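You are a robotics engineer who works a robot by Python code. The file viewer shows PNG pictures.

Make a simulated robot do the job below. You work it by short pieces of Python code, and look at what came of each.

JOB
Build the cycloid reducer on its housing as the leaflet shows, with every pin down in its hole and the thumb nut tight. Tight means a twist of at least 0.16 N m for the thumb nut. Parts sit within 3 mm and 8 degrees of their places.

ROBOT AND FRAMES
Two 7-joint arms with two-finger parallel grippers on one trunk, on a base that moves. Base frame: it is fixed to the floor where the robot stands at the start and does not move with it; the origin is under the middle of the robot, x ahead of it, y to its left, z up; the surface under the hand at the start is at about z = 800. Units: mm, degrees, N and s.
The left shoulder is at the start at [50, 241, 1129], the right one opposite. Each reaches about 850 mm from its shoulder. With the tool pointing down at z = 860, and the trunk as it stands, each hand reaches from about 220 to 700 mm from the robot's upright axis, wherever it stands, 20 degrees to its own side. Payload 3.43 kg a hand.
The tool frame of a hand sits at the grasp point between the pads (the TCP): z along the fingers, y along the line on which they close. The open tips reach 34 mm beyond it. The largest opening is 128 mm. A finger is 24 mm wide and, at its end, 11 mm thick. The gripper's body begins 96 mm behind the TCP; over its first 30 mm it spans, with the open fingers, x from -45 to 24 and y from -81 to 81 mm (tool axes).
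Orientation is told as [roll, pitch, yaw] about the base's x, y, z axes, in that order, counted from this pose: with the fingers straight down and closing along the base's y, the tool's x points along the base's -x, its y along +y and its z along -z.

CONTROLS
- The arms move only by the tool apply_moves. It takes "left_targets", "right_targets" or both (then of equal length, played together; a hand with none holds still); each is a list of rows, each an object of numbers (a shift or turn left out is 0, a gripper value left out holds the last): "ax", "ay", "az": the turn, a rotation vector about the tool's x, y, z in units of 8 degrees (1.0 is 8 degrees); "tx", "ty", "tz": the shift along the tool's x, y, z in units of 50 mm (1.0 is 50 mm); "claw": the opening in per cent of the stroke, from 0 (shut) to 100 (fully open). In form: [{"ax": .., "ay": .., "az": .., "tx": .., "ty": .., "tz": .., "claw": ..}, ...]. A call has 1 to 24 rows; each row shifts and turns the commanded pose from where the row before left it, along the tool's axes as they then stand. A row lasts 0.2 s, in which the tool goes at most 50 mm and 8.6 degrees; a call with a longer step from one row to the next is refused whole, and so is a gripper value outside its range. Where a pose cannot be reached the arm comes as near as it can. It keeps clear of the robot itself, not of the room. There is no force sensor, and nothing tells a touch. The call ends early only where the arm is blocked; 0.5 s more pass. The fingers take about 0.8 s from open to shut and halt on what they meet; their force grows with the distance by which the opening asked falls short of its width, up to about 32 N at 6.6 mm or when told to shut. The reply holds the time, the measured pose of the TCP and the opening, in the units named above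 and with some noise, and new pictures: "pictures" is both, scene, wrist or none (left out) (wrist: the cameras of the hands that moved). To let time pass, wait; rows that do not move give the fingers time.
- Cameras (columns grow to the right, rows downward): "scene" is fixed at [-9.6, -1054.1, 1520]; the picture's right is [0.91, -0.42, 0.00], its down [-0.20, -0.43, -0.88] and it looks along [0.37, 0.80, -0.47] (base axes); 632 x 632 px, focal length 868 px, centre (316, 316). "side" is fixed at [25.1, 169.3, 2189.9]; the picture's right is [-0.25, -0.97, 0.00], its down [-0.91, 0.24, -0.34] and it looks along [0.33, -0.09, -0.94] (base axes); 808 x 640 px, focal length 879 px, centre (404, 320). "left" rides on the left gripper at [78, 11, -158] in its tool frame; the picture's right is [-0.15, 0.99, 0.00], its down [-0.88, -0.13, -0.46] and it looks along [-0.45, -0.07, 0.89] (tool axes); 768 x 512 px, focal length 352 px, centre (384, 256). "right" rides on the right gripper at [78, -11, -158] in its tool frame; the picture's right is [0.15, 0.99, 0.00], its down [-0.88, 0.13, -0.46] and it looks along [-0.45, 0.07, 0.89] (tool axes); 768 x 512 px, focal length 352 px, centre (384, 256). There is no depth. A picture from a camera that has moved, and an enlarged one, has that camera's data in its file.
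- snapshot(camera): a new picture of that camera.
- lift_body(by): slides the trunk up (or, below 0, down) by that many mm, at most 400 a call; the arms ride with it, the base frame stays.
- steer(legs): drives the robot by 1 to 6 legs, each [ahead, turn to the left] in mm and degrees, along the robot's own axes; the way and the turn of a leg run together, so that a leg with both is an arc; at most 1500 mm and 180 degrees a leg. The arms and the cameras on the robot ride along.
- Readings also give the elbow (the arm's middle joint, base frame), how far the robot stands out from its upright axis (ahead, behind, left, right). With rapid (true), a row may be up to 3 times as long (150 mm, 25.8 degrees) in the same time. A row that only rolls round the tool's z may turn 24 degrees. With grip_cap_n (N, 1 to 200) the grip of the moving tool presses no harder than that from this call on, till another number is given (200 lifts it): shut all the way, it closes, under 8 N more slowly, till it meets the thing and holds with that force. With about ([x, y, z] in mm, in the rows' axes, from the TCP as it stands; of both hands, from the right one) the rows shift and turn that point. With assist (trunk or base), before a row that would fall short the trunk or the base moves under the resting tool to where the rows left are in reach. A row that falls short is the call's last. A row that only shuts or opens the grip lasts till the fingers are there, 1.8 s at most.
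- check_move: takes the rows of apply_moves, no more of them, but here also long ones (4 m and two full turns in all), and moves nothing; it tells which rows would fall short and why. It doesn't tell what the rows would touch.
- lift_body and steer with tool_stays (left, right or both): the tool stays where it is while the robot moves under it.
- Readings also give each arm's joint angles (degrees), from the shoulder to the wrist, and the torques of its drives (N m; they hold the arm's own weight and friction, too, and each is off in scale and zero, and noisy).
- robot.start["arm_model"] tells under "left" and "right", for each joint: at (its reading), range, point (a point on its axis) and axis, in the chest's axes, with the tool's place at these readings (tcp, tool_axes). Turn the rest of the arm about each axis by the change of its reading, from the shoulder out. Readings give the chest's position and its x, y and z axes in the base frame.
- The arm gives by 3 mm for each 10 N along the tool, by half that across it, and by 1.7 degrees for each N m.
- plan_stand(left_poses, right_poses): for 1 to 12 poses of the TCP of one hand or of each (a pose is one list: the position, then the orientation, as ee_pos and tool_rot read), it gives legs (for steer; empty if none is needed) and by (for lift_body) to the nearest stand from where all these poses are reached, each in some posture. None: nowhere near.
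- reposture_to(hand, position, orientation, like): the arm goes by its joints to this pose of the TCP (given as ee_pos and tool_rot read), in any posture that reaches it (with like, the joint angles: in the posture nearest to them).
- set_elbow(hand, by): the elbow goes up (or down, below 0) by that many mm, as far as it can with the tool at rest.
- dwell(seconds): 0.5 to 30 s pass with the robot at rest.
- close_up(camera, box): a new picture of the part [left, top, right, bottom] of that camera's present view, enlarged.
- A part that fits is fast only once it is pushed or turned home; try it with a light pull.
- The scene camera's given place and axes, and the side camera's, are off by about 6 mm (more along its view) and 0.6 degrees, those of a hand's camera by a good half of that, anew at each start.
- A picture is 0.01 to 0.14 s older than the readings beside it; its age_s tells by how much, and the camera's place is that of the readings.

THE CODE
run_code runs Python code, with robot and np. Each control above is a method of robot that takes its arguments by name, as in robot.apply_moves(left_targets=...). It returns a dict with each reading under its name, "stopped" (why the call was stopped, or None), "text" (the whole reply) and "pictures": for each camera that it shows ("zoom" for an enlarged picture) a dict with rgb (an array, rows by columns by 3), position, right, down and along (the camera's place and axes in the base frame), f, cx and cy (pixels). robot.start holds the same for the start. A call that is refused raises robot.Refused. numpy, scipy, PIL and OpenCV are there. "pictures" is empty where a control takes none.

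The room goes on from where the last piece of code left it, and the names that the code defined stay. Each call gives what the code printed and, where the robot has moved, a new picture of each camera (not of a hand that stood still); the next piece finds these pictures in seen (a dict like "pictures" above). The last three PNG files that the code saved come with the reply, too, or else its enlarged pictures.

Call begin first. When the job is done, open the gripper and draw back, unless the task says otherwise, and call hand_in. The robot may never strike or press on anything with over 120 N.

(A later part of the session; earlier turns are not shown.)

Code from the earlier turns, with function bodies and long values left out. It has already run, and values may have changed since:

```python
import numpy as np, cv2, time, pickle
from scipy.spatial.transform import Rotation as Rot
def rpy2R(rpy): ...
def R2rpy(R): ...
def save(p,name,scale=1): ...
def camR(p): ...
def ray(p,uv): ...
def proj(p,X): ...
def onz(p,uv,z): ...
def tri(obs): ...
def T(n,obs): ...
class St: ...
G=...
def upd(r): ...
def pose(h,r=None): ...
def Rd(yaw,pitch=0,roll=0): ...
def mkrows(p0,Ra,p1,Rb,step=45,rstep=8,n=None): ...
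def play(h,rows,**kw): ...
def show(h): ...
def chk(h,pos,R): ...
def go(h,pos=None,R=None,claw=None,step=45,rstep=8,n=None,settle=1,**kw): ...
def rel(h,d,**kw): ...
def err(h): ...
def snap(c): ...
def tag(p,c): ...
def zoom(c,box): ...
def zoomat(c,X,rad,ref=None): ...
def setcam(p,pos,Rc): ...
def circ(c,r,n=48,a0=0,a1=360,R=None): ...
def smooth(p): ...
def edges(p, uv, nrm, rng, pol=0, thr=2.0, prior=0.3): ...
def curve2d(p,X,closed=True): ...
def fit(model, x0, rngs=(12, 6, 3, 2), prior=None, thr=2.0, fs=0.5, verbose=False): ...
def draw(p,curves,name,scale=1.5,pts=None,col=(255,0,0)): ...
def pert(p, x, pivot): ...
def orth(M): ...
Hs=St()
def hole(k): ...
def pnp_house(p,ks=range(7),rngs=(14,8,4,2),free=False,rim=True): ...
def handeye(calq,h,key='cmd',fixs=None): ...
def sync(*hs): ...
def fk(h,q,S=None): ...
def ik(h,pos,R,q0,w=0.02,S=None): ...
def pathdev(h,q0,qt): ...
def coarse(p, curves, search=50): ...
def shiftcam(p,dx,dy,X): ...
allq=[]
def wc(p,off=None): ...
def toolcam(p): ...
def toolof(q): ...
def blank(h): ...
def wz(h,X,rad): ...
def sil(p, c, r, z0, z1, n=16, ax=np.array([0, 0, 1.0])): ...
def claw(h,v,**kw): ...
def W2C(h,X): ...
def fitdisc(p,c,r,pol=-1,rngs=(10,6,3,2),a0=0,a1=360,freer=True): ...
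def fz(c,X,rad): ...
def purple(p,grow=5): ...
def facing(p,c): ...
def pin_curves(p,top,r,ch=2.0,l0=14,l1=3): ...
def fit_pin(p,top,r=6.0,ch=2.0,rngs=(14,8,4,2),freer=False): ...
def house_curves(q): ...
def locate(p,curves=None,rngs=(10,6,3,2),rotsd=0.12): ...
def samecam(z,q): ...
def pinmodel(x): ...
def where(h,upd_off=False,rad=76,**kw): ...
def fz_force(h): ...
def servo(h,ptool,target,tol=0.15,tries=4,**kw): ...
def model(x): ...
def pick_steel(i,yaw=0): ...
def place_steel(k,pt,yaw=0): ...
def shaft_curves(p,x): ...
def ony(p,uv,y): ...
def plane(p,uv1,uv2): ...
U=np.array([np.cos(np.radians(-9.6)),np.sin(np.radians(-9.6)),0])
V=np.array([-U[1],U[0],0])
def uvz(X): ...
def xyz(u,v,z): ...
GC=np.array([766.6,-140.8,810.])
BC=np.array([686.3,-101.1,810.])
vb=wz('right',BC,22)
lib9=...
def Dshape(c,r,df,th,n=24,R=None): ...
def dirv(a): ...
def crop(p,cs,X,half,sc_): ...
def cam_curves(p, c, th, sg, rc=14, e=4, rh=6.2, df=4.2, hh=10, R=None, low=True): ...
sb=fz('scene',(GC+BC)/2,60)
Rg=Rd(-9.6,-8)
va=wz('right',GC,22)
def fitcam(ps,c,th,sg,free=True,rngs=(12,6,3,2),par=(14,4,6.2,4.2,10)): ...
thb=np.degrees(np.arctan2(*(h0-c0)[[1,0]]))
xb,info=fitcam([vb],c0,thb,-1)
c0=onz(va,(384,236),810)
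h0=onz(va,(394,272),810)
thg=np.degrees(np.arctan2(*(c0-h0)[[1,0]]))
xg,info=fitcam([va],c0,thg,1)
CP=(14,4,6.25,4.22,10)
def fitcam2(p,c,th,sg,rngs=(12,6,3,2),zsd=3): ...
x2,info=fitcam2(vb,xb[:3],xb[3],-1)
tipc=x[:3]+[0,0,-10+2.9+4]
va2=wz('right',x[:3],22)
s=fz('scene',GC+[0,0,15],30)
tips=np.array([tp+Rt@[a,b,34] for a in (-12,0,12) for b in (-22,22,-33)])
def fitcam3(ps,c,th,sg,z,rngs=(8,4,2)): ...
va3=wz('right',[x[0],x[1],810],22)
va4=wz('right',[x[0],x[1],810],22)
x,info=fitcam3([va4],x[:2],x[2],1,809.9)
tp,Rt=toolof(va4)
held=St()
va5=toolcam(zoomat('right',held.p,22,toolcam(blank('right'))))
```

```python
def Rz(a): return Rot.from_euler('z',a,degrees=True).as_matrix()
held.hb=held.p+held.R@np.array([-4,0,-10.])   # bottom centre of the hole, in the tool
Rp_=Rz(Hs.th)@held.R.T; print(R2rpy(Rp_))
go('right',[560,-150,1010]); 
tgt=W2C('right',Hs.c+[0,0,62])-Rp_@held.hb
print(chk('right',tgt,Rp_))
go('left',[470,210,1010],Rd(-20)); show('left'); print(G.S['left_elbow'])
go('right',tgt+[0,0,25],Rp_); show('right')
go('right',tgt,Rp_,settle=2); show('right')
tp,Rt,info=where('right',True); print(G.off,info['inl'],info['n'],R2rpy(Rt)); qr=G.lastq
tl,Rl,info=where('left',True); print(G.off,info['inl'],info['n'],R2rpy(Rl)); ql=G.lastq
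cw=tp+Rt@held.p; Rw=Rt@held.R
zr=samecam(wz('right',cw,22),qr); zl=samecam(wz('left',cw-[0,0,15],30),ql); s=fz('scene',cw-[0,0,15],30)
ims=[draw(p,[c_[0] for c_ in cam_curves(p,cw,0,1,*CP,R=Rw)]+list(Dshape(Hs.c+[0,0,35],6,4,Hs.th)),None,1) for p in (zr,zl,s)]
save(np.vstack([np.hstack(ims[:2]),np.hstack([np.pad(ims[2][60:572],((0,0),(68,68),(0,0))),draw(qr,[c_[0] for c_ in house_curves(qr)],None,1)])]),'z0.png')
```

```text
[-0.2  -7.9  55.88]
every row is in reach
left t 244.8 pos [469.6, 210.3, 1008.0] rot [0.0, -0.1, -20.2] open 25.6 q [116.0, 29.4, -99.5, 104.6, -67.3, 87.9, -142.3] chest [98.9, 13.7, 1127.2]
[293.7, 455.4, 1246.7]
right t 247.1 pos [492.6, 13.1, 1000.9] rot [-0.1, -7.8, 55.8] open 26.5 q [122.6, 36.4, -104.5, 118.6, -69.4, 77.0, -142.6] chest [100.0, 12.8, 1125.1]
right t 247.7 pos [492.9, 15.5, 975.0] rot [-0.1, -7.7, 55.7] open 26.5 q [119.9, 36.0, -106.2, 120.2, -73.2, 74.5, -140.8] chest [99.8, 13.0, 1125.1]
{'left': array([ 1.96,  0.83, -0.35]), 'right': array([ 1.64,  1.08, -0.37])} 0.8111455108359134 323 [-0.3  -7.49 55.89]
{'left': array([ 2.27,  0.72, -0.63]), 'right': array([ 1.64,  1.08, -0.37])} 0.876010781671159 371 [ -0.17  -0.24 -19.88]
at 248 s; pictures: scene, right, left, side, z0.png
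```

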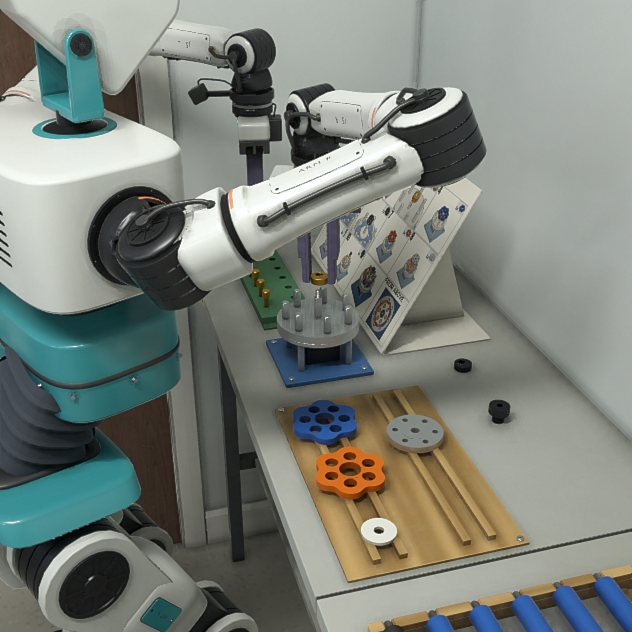

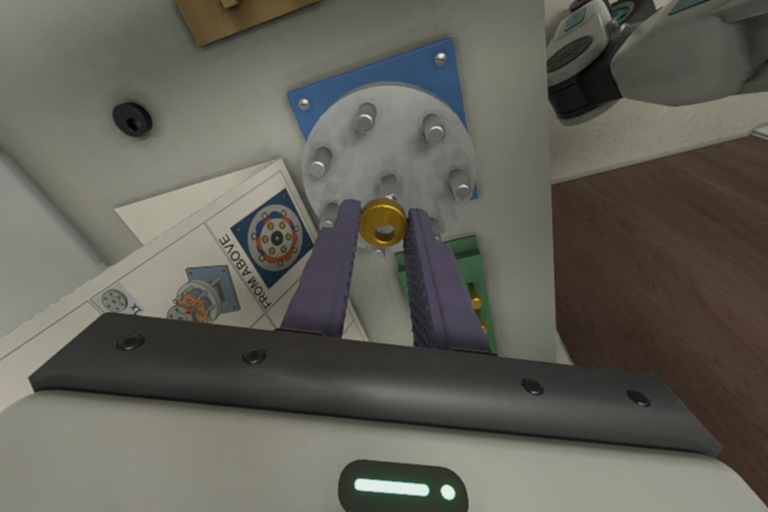

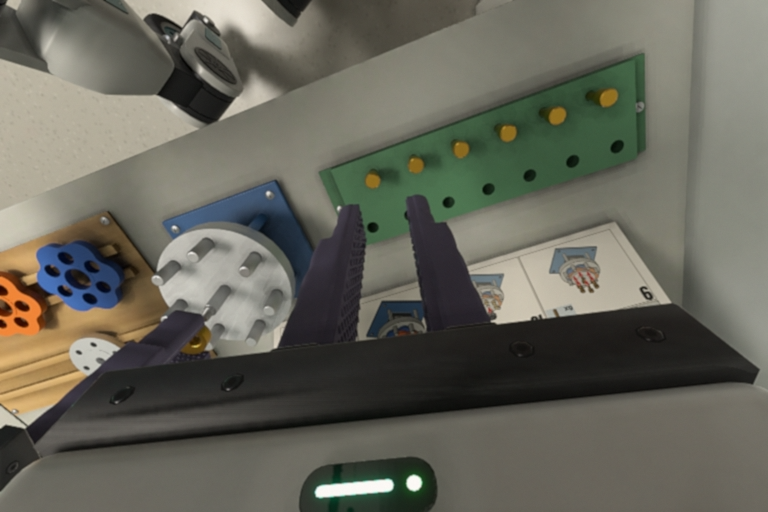

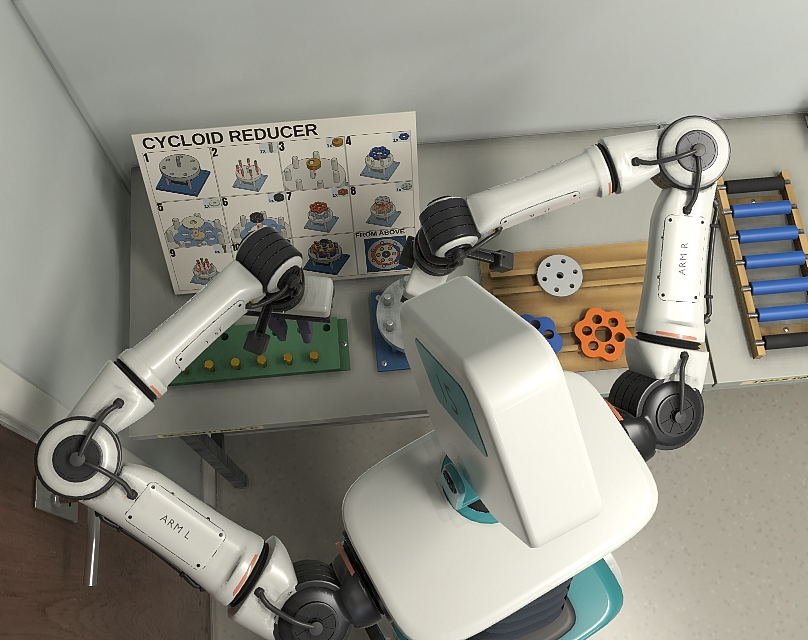

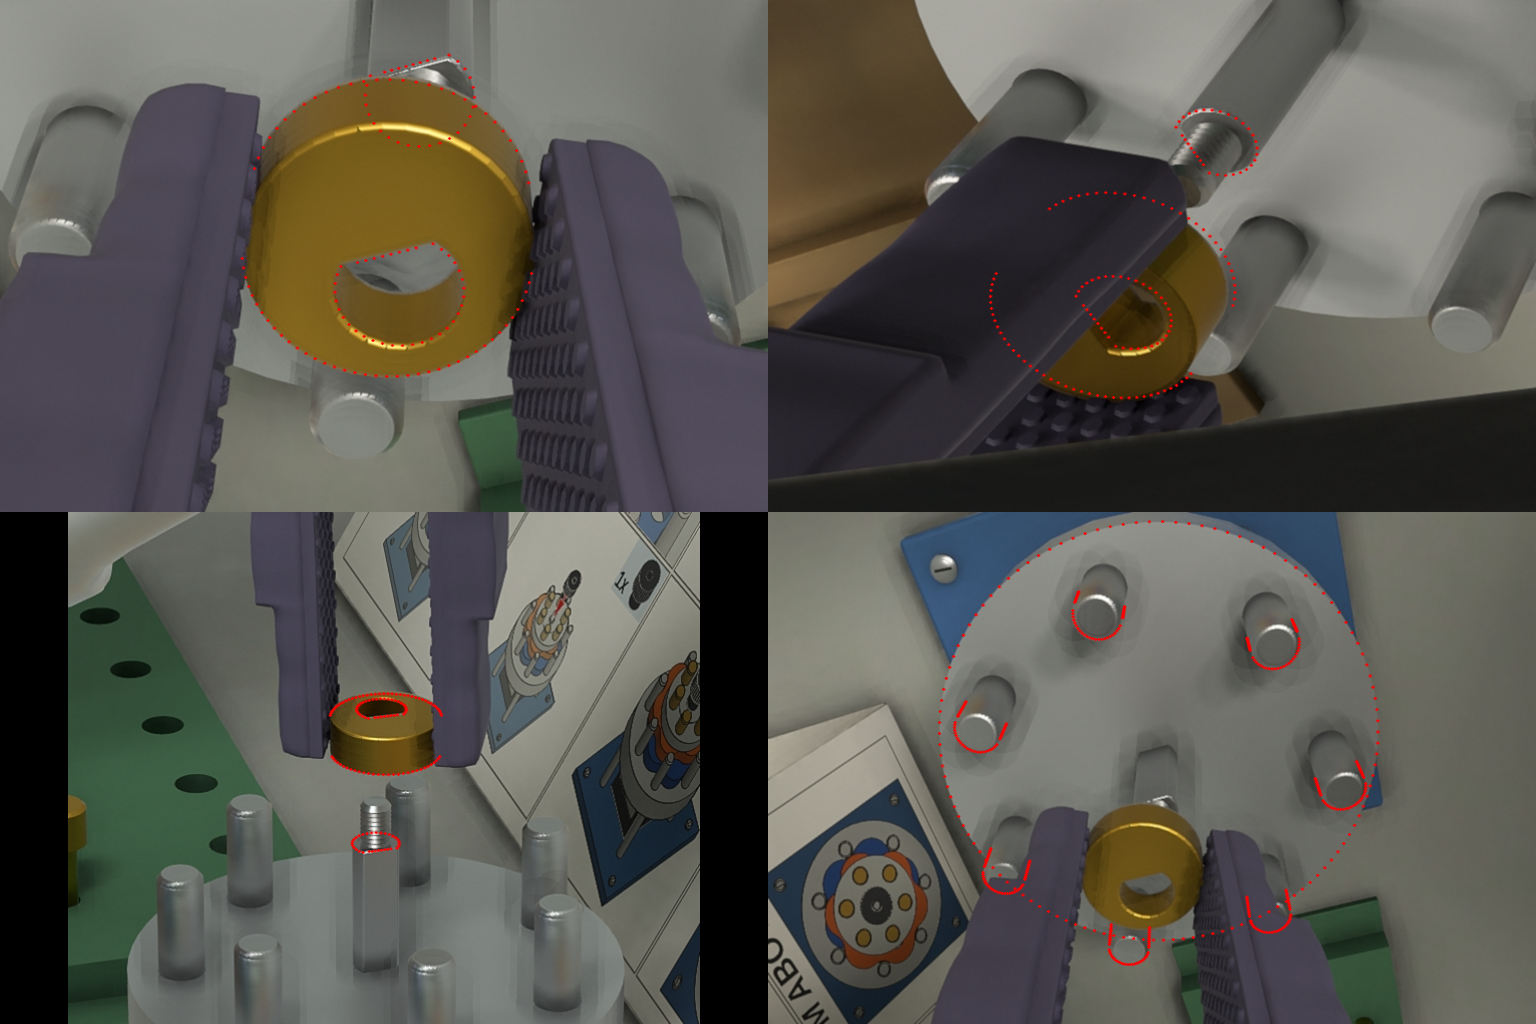

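```python
scr0=[Hs.c+a*60*U+b*60*V+[0,0,-70] for a in (-1,1) for b in (-1,1)]
qq=allq[5]
X,e=tri([(allq[-1],(219,12)),(allq[3],(192,2))]); print(X,uvz(X)-uvz(Hs.c),e)
X2,e=tri([(allq[-1],(569,16)),(allq[3],(562,3))]); print(X2,uvz(X2)-uvz(Hs.c),e)
sdh=fz('side',Hs.c,90); sch=fz('scene',Hs.c+[0,0,-30],90)
a=abs(uvz(X2)-uvz(Hs.c))[:2].mean()
def scr(x): return [Hs.c+i*x[0]*U+j*x[0]*V+[0,0,x[1]] for i in (-1,1) for j in (-1,1)]
def vis(q,X):
    # not hidden by the round plate
    o=q['position']
    for zz in (Hs.c[2],Hs.c[2]-17):
        P_=o+(X-o)*(zz-o[2])/(X[2]-o[2])
        if np.linalg.norm((P_-Hs.c)[:2])<Hs.Rp+5: return False
    uv=proj(q,X); return 12<uv[0]<q['rgb'].shape[1]-12 and 12<uv[1]<q['rgb'].shape[0]-12
x0=[a,X2[2]-Hs.c[2]-1,5.0]
use=[(q,i) for q in allq for i in range(4) if vis(q,scr(x0)[i])]; print(len(use))
def model(x): return [(q,circ(scr(x)[i],x[2],24),True,0) for q,i in use]
x,info=fit(model,x0,(8,5,3,2)); print(x,info['inl'],info['med']); Hs.scr=scr(x); Hs.scr_r=x[2]
ims=[crop(q,[circ(Hs.scr[i],x[2],24)],Hs.scr[i],100,4) for q,i in use[:14]]
save(np.vstack([np.hstack(ims[:7]),np.hstack(ims[7:14])]) if len(ims)>=14 else np.hstack(ims),'z0.png')
```

```text
[427.77 -28.06 805.69] [-57.29 -58.43 -70.91] [0.4005611637994427, 0.40056116379946977]
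[446.92  87.72 806.16] [-57.72  58.92 -70.44] [0.16185724220325795, 0.1618572422031348]
7
[ 58.02 -66.27   4.38] 0.8253012048192772 0.21230230148135226
at 248 s; pictures: z0.png
```

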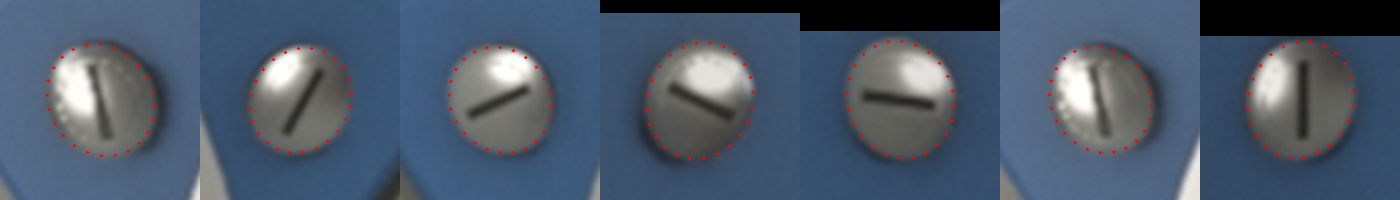

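```python
Hs.feet=True; Hs.pinh=28.6
def house_curves(q):
    a=facing(q,Hs.c); d=np.linalg.norm((q['position']-Hs.c)[:2])
    if d<Hs.Rp: out=[(circ(Hs.c,Hs.Rp,120),True,0)]
    else:
        w=np.degrees(np.arccos(Hs.Rp/d))*0.9; out=[(circ(Hs.c,Hs.Rp,140,a+w,a+360-w),False,0)]
    for k in range(7):
        top=hole(k)+[0,0,Hs.pinh]
        out+=[(X,False,0) for X in pin_curves(q,top,6.0,l0=Hs.pinl)]
        if Hs.feet and np.linalg.norm((q['position']-top)[:2])>30:
            b=facing(q,top); out.append((circ(hole(k),6.06,14,b-60,b+60),False,0))
    return out
Hs.pinl=22
def goldmask(p,grow=4):
    R_,G_,B_=smooth(p); m=(R_>B_*1.8)&(G_>B_*1.4)
    return cv2.dilate(m.astype(np.uint8),np.ones((2*grow+1,2*grow+1),np.uint8))==0
def locate(p,curves=None,rngs=(10,6,3,2),rotsd=0.12):
    curves=curves or house_curves
    p['mask']=purple(p); cs=curves(p)
    def model(x):
        q=pert(p,x,Hs.c); return [(q,X,cl,pol) for X,cl,pol in cs]
    x,info=fit(model,np.zeros(6),rngs,prior=lambda x:np.r_[x[:3]*0.02,x[3:]/rotsd*0.5],fs=0.4)
    return pert(p,x,Hs.c),x,info
for i in range(2):
    tp,Rt,info=where('right',True); print(G.off,info['inl'],info['med'],info['n'],R2rpy(Rt)); qr=G.lastq
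tl,Rl,info=where('left',True); print(G.off,info['inl'],info['med'],info['n'],R2rpy(Rl)); ql=G.lastq
zr=samecam(zr,qr); zl=samecam(zl,ql)
for p in (zr,zl,s): p['mask']=purple(p,3)
def fitheld(ps,cw,Rw,sg,tiltsd=0.7):
    def model(x):
        R=Rot.from_rotvec(np.radians(x[3:6])).as_matrix()@Rw
        return [(p,X,cl,pol) for p in ps for X,cl,pol in cam_curves(p,x[:3],0,sg,x[6],4,x[7],x[7]-2,10,R=R)]
    x,info=fit(model,[*cw,0,0,0,14.1,6.3],(6,3,2),prior=lambda x:x[3:5]/tiltsd)
    return x,Rot.from_rotvec(np.radians(x[3:6])).as_matrix()@Rw,info
cw=tp+Rt@held.p; Rw=Rt@held.R
for ps in ([zr,s],[zr,zl,s]):
    x,R,info=fitheld(ps,cw,Rw,1); print(x[:3]-cw,x[3:],info['inl'],'hole bottom',x[:3]+R@[-4,0,-10]-Hs.c,'euler',Rot.from_matrix(R).as_euler('xyz',degrees=True))
ims=[draw(p,[c_[0] for c_ in cam_curves(p,x[:3],0,1,*CP,R=R)]+list(Dshape(Hs.c+[0,0,35],6,4,Hs.th)),None,1) for p in (zr,zl)]
save(np.vstack([np.hstack(ims[:2]),np.hstack([draw(ql,[c_[0] for c_ in house_curves(ql)],None,1),draw(qr,[c_[0] for c_ in house_curves(qr)],None,1)])]),'z0.png')
```

```text
{'left': array([ 2.27,  0.72, -0.63]), 'right': array([ 1.67,  1.14, -0.29])} 0.8049382716049382 0.23528074507790267 405 [-0.29 -7.48 55.82]
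{'left': array([ 2.27,  0.72, -0.63]), 'right': array([ 1.68,  1.1 , -0.29])} 0.818407960199005 0.24864316703771105 402 [-0.28 -7.49 55.82]
{'left': array([ 2.31,  0.58, -0.14]), 'right': array([ 1.68,  1.1 , -0.29])} 0.8832271762208068 0.2346944924244808 471 [ -0.1   -0.16 -19.86]
[-0.13 -0.21  0.13] [ 1.02 -0.34  0.26 14.06  6.26] 0.851063829787234 hole bottom [ 2.58  2.06 61.54] euler [  0.07   0.66 -99.42]
[-0.38 -0.45  0.49] [ 1.2  -1.41 -1.18 14.05  6.22] 0.7085201793721974 hole bottom [ 2.61  1.83 61.93] euler [   1.07    1.03 -100.86]
at 248 s; pictures: z0.png
```

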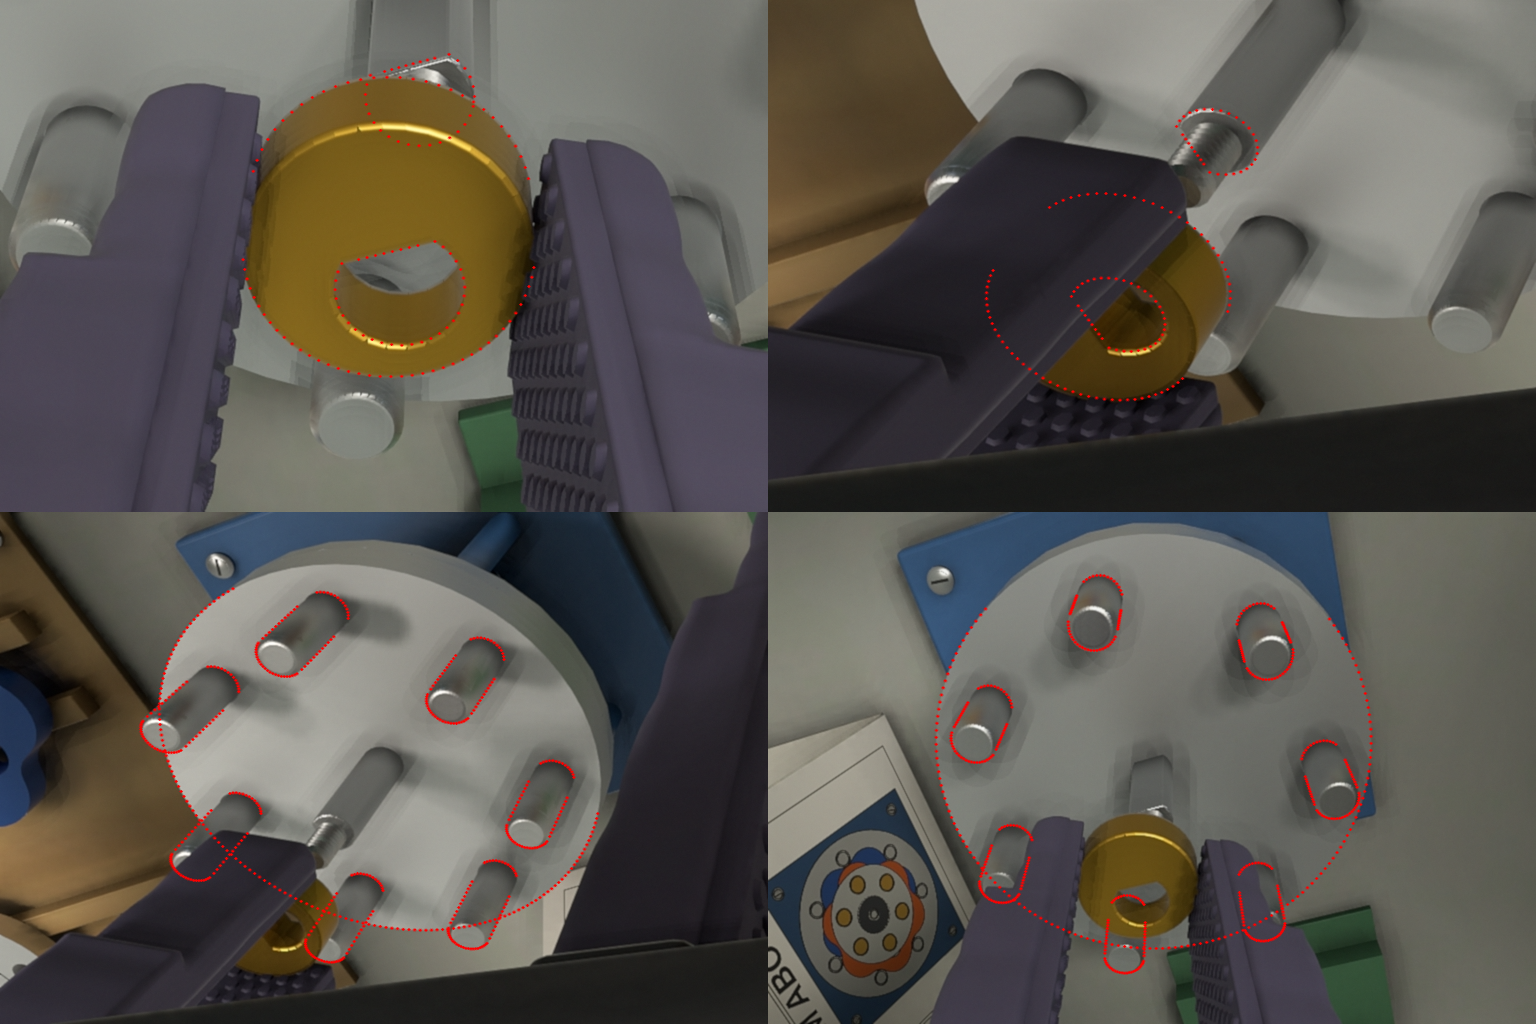

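```python
Hs.zs=35.6
x,R,info=fitheld([zr,s],cw,Rw,1)
held.p=Rt.T@(x[:3]-tp); held.R=Rt.T@R; held.hb=held.p+held.R@np.array([-4,0,-10.])
def align_rot(h,Rtarget,Rt,frac=1.0):
    dR=Rtarget@(Rt@held.R).T; rv=Rot.from_matrix(dR).as_rotvec()*frac; print('  rot fix',np.degrees(rv))
    return Rot.from_rotvec(rv).as_matrix()@G.cmd[h][1]
Rn=align_rot('right',Rz(Hs.th),Rt,0.7)
go('right',W2C('right',Hs.c+[0,0,51]+0.4*dirv(Hs.th))-Rn@held.hb,Rn,step=8,settle=2)
servo('right',held.hb,Hs.c+[0,0,51]+0.4*dirv(Hs.th),tol=0.4)
def lower(h,ptool,steps,ref,stop=1.3,**kw):
    for dz in steps:
        rel(h,[0,0,-dz],settle=2,step=6); tp,Rt,info=where(h,**kw)
        lag=tp-G.cmd[h][0]-G.off[h]; b=tp+Rt@ptool-ref
        print('  at',b,'lag',lag,round(info['inl'],2),G.S[h+'_joint torques'][:4])
        if lag[2]>stop: return False,b,lag
    return True,b,lag
ok,b,lag=lower('right',held.hb,[5,4,4],Hs.c)
if ok: servo('right',held.hb,Hs.c+[0,0,37.5],tol=0.25,tries=5)
tp,Rt=toolof(G.lastq); cw=tp+Rt@held.p; Rw=Rt@held.R
zr=samecam(wz('right',cw,22),G.lastq); s=fz('scene',cw-[0,0,15],30)
save(np.hstack([draw(zr,[c_[0] for c_ in cam_curves(zr,cw,0,1,*CP,R=Rw)],None,1),draw(s,[c_[0] for c_ in cam_curves(s,cw,0,1,*CP,R=Rw)],None,2)[300:812,300:1000]]),'z0.png')
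```

```text
rot fix [-0.44  0.12 -0.13]
  servo err [ 0.26  1.19 -0.81] 0.82 tilt [-0.39 -7.1  55.76]
  servo err [-0.04  0.22  0.51] 0.81 tilt [-0.39 -7.13 55.77]
  servo err [ 0.04  0.22 -0.38] 0.82 tilt [-0.37 -7.11 55.78]
  at [-0.03 -0.63 45.93] lag [ 0.08  0.04 -0.44] 0.81 [11.74, 0.24, 5.15, -1.55]
  at [-0.13 -0.58 43.12] lag [-0.07  0.04  0.74] 0.82 [10.81, -0.29, 5.43, -1.26]
  at [-1.13 -0.01 38.36] lag [-1.01  0.65 -0.01] 0.83 [10.39, 0.5, 5.02, -1.71]
  servo err [ 1.12  0.   -0.87] 0.83 tilt [-0.36 -7.02 55.79]
  servo err [-0.05  0.6  -0.48] 0.83 tilt [-0.39 -7.03 55.78]
  servo err [-0.44 -0.33  0.74] 0.82 tilt [-0.39 -7.07 55.78]
  servo err [ 0.03  0.7  -0.23] 0.82 tilt [-0.37 -7.07 55.77]
  servo err [-0.45 -0.34 -0.05] 0.83 tilt [-0.37 -7.08 55.79]
at 255 s; pictures: scene, right, side, z0.png
```

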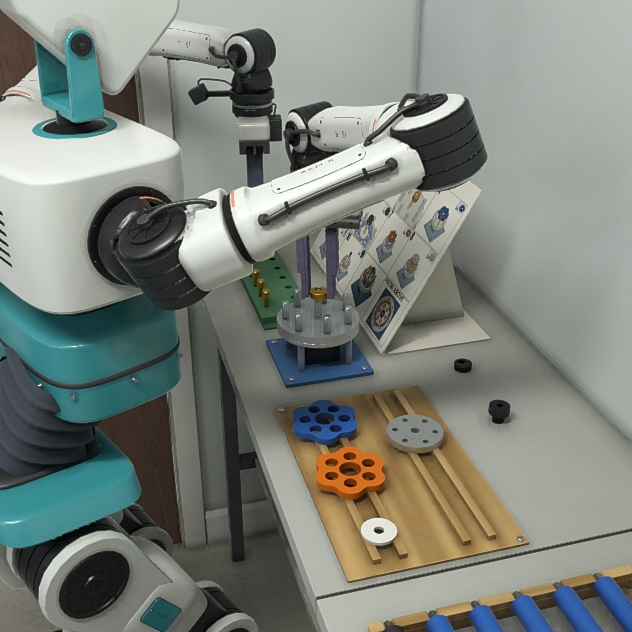

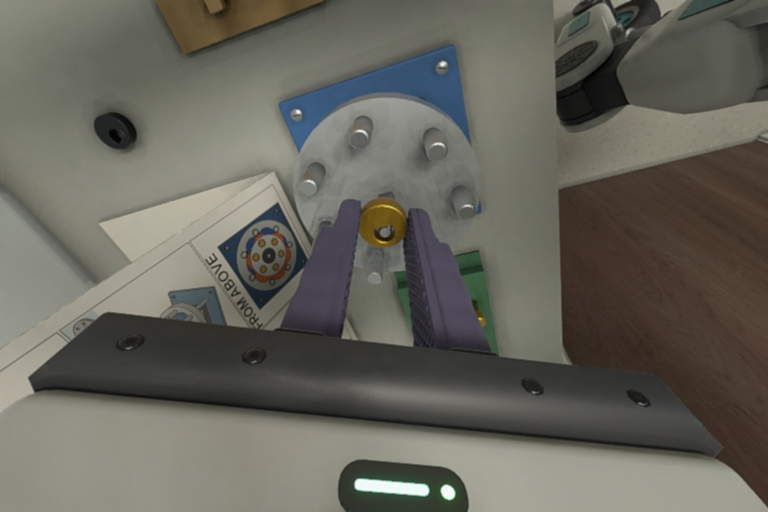

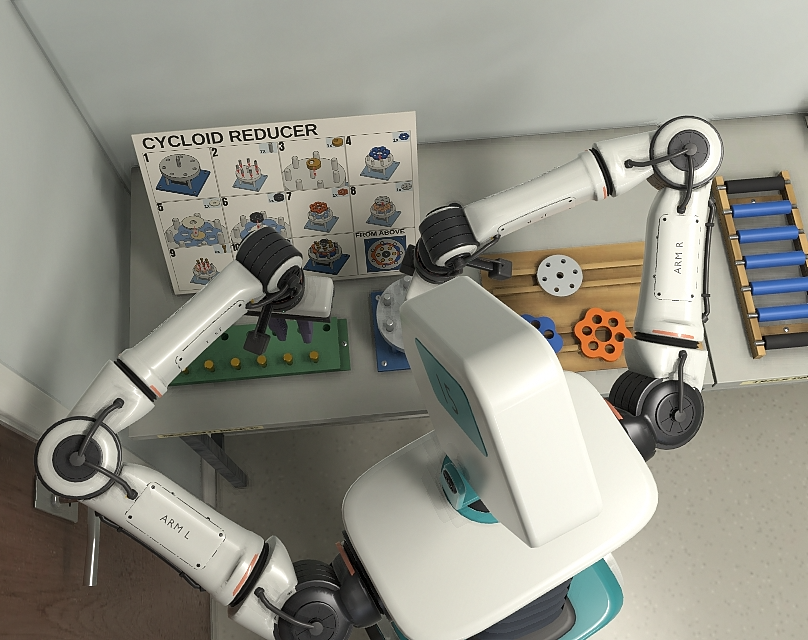

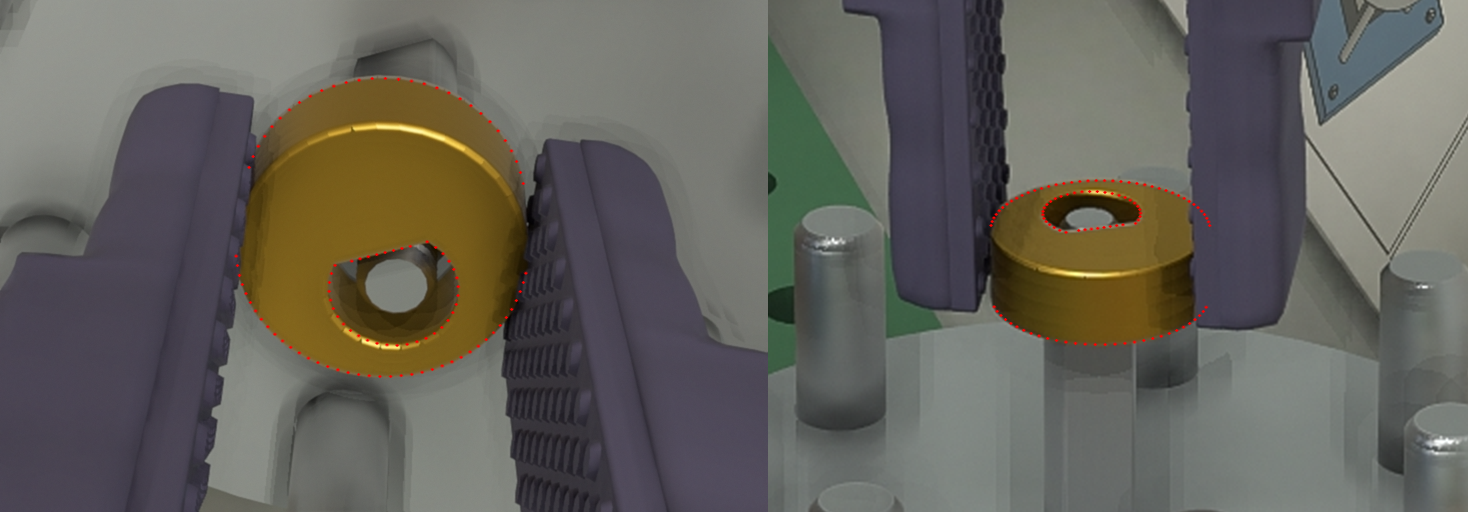

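```python
rel('right',[-0.2,-0.2,-0.5],settle=2)
ok,b,lag=lower('right',held.hb,[1.5,1.5,2,3],Hs.c,stop=1.6)
print(ok)
```

```text
at [ 0.44  0.33 35.12] lag [ 0.21  0.23 -0.42] 0.83 [10.58, -0.12, 5.59, -1.37]
  at [ 0.36  0.25 33.88] lag [ 0.1   0.12 -0.17] 0.82 [10.73, -0.24, 5.26, -1.56]
  at [ 0.3   0.32 31.68] lag [ 0.07  0.21 -0.36] 0.83 [11.02, 0.09, 5.49, -1.32]
  at [ 0.37  0.36 28.94] lag [ 0.15  0.27 -0.1 ] 0.85 [10.99, -0.57, 5.59, -1.66]
True
at 259 s; pictures: scene, right, side, 552_zoom.png, 554_zoom.png, 556_zoom.png
```

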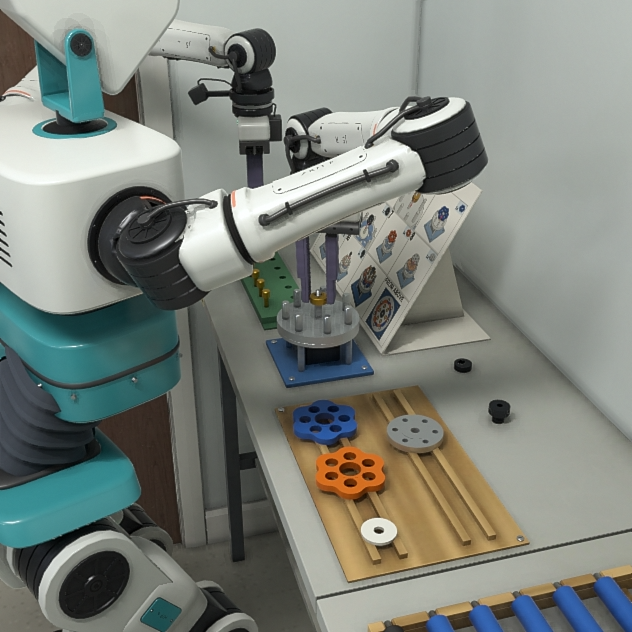

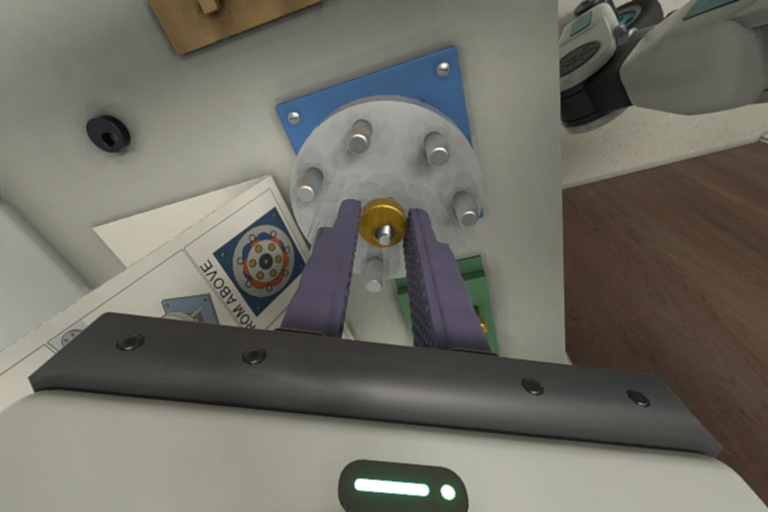

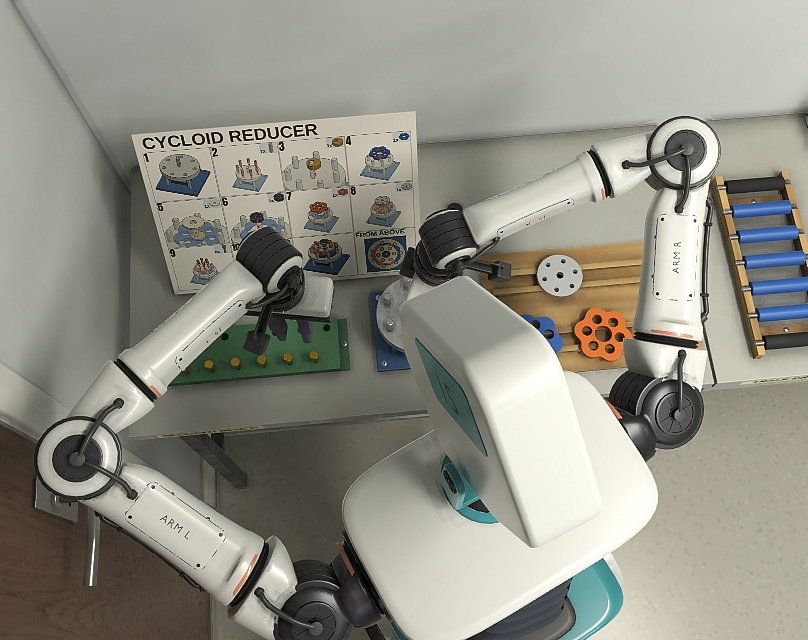

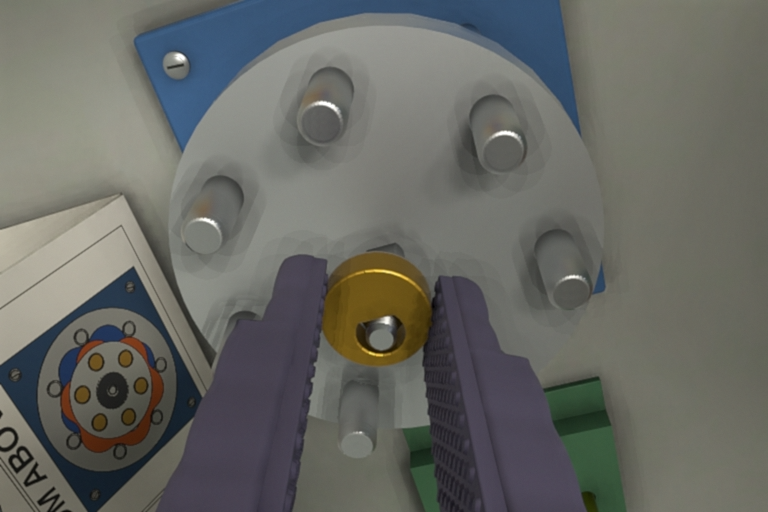

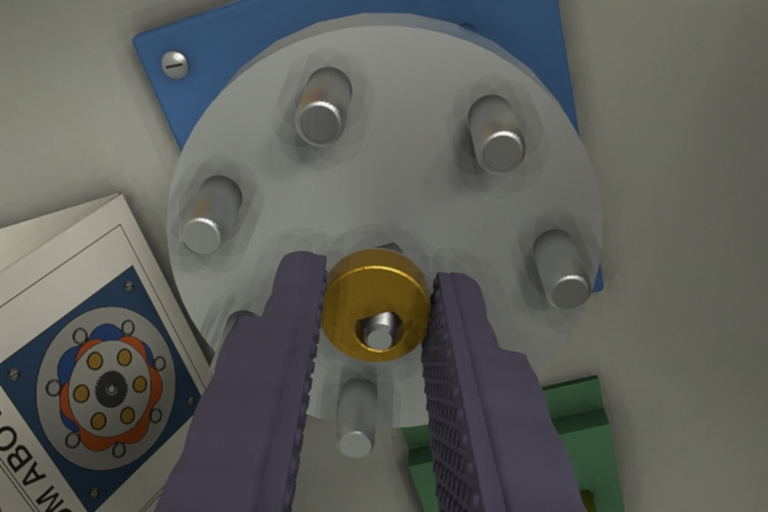

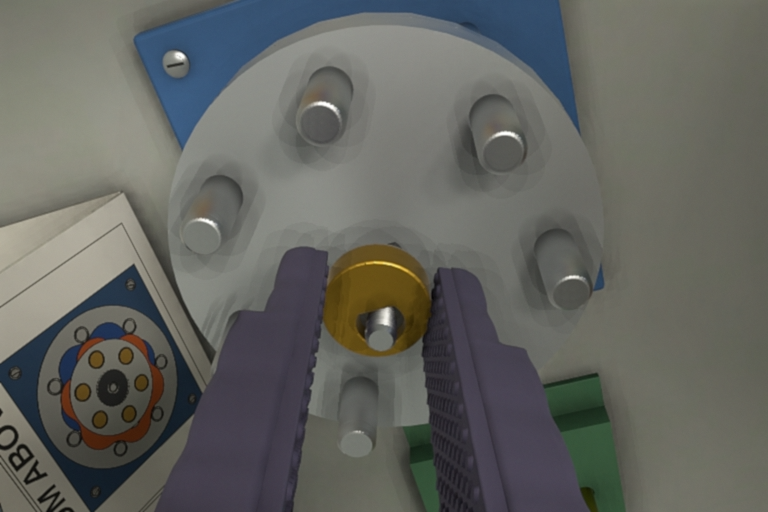

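```python
ok,b,lag=lower('right',held.hb,[6,7,7,6,2,1.5,1.5],Hs.c,stop=1.3)
print(ok,b)
if b[2]<1:
    rel('right',[0,0,max(0,lag[2]-0.5)]); print(claw('right',27)); rel('right',[0,0,70],step=15)
    go('right',W2C('right',[494,10,1000]),Rd(20),settle=2); claw('right',100)
    tp,Rt,info=where('right',True); print(G.off,info['inl'])
s=fz('scene',Hs.c+[0,0,15],45)
gc=Hs.c+4*dirv(Hs.th)+[0,0,10]
save(np.hstack([draw(G.lastq,[c_[0] for c_ in cam_curves(G.lastq,gc,Hs.th,1,*CP)],None,1),draw(s,[c_[0] for c_ in cam_curves(s,gc,Hs.th,1,*CP)],None,1)[60:572]]),'z0.png')
```

```text
at [ 0.26  0.31 22.52] lag [ 0.03  0.17 -0.53] 0.82 [11.38, -0.31, 5.48, -1.43]
  at [ 0.13  0.29 15.7 ] lag [-0.1   0.21 -0.34] 0.87 [10.64, 0.46, 4.81, -1.0]
  at [0.14 0.22 8.88] lag [-0.08  0.06 -0.17] 0.89 [10.7, 0.43, 4.25, -0.62]
  at [0.07 0.16 3.16] lag [-0.17 -0.05  0.09] 0.85 [10.62, -0.38, 4.0, -0.23]
  at [0.05 0.17 0.87] lag [-0.22 -0.06 -0.2 ] 0.87 [10.67, -0.3, 4.19, -0.54]
  at [ 0.06  0.14 -0.27] lag [-0.21 -0.08  0.16] 0.86 [10.52, 0.2, 3.63, -0.02]
  at [ 0.06  0.17 -0.29] lag [-0.22 -0.06  1.64] 0.86 [9.45, -0.83, 3.54, -0.6]
False [ 0.06  0.17 -0.29]
34.6
{'left': array([ 2.31,  0.58, -0.14]), 'right': array([ 1.26, -0.71,  0.27])} 0.888468809073724
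at 271 s; pictures: scene, right, side, z0.png
```

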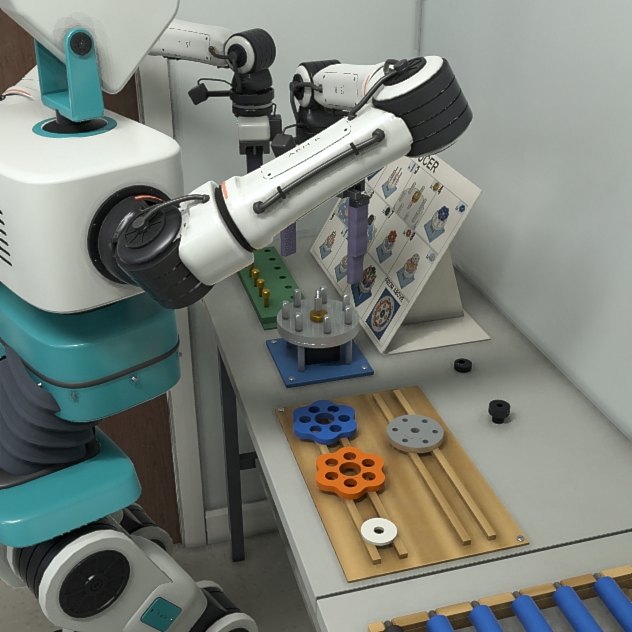

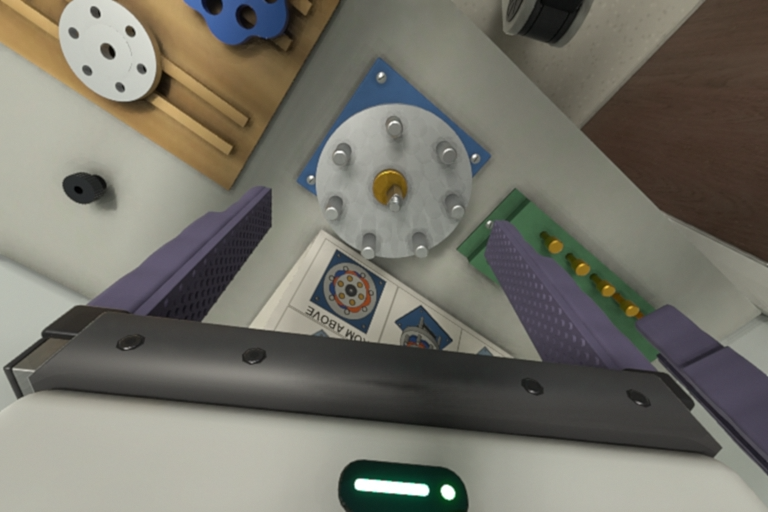

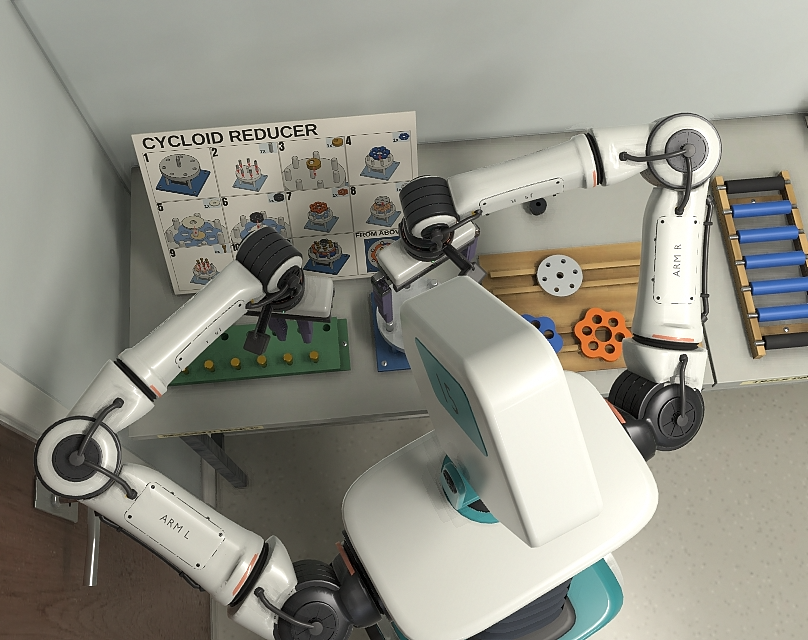

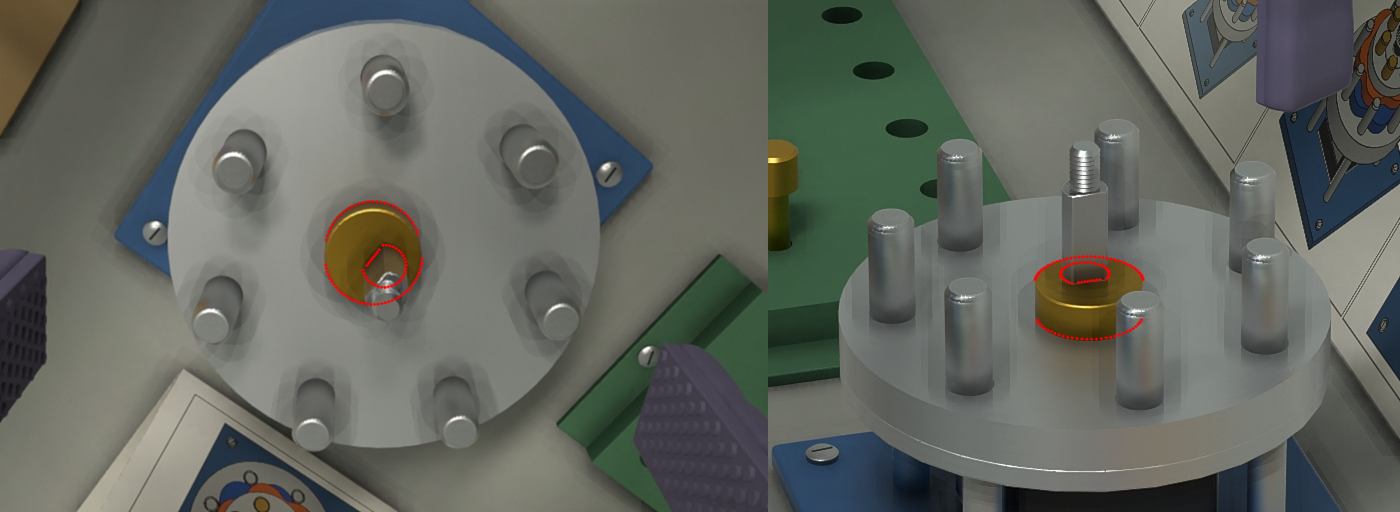

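```python
go('right',[520,-120,1030],Rd(0))
r=upd(robot.steer(legs=[[-55,-8]])); print(G.S['robot x, y, heading'],r['stopped']); sync()
G.off={'left':np.zeros(3),'right':np.zeros(3)}
go('right',[480,-60,1020],Rd(0),settle=2)
for h in ['right','left']:
    tp,Rt,info=where(h,True,rngs=(24,14,8,4,2)); print(h,G.off[h],info['inl'],info['n'],R2rpy(Rt),G.S[h+'_tool_rot'])
BD=np.array([418,-165,823.]); OD=np.array([401,-273,823.]); WS=np.array([383,-381,816.]); OP=np.array([533,-240,823.])
go('right',W2C('right',[430,-165,940]),Rd(-9.6),settle=2); show('right')
vb1=wz('right',BD,58); s1=fz('scene',BD,60); sd1=fz('side',BD,60)
save(vb1,'z0.png',1.5); save(np.hstack([s1['rgb'],sd1['rgb'][:632]]),'z1.png')
```

```text
[44.4, 1.1, 7.0] None
right [ 1.44  0.72 -1.4 ] 0.7902869757174393 453 [-0.01  0.07 -0.17] [0.0, -0.1, -0.2]
left [ 3.11 -0.61  1.55] 0.9276729559748428 318 [ -0.12  -0.01 -28.03] [0.0, -0.1, -28.2]
right t 276.3 pos [428.9, -163.0, 940.4] rot [0.1, 0.0, -9.5] open 127.8 q [125.9, 51.2, -120.8, 125.0, -72.7, 76.7, -97.8] chest [46.1, 3.5, 1124.9]
at 276 s; pictures: scene, right, left, side, z0.png, z1.png
```

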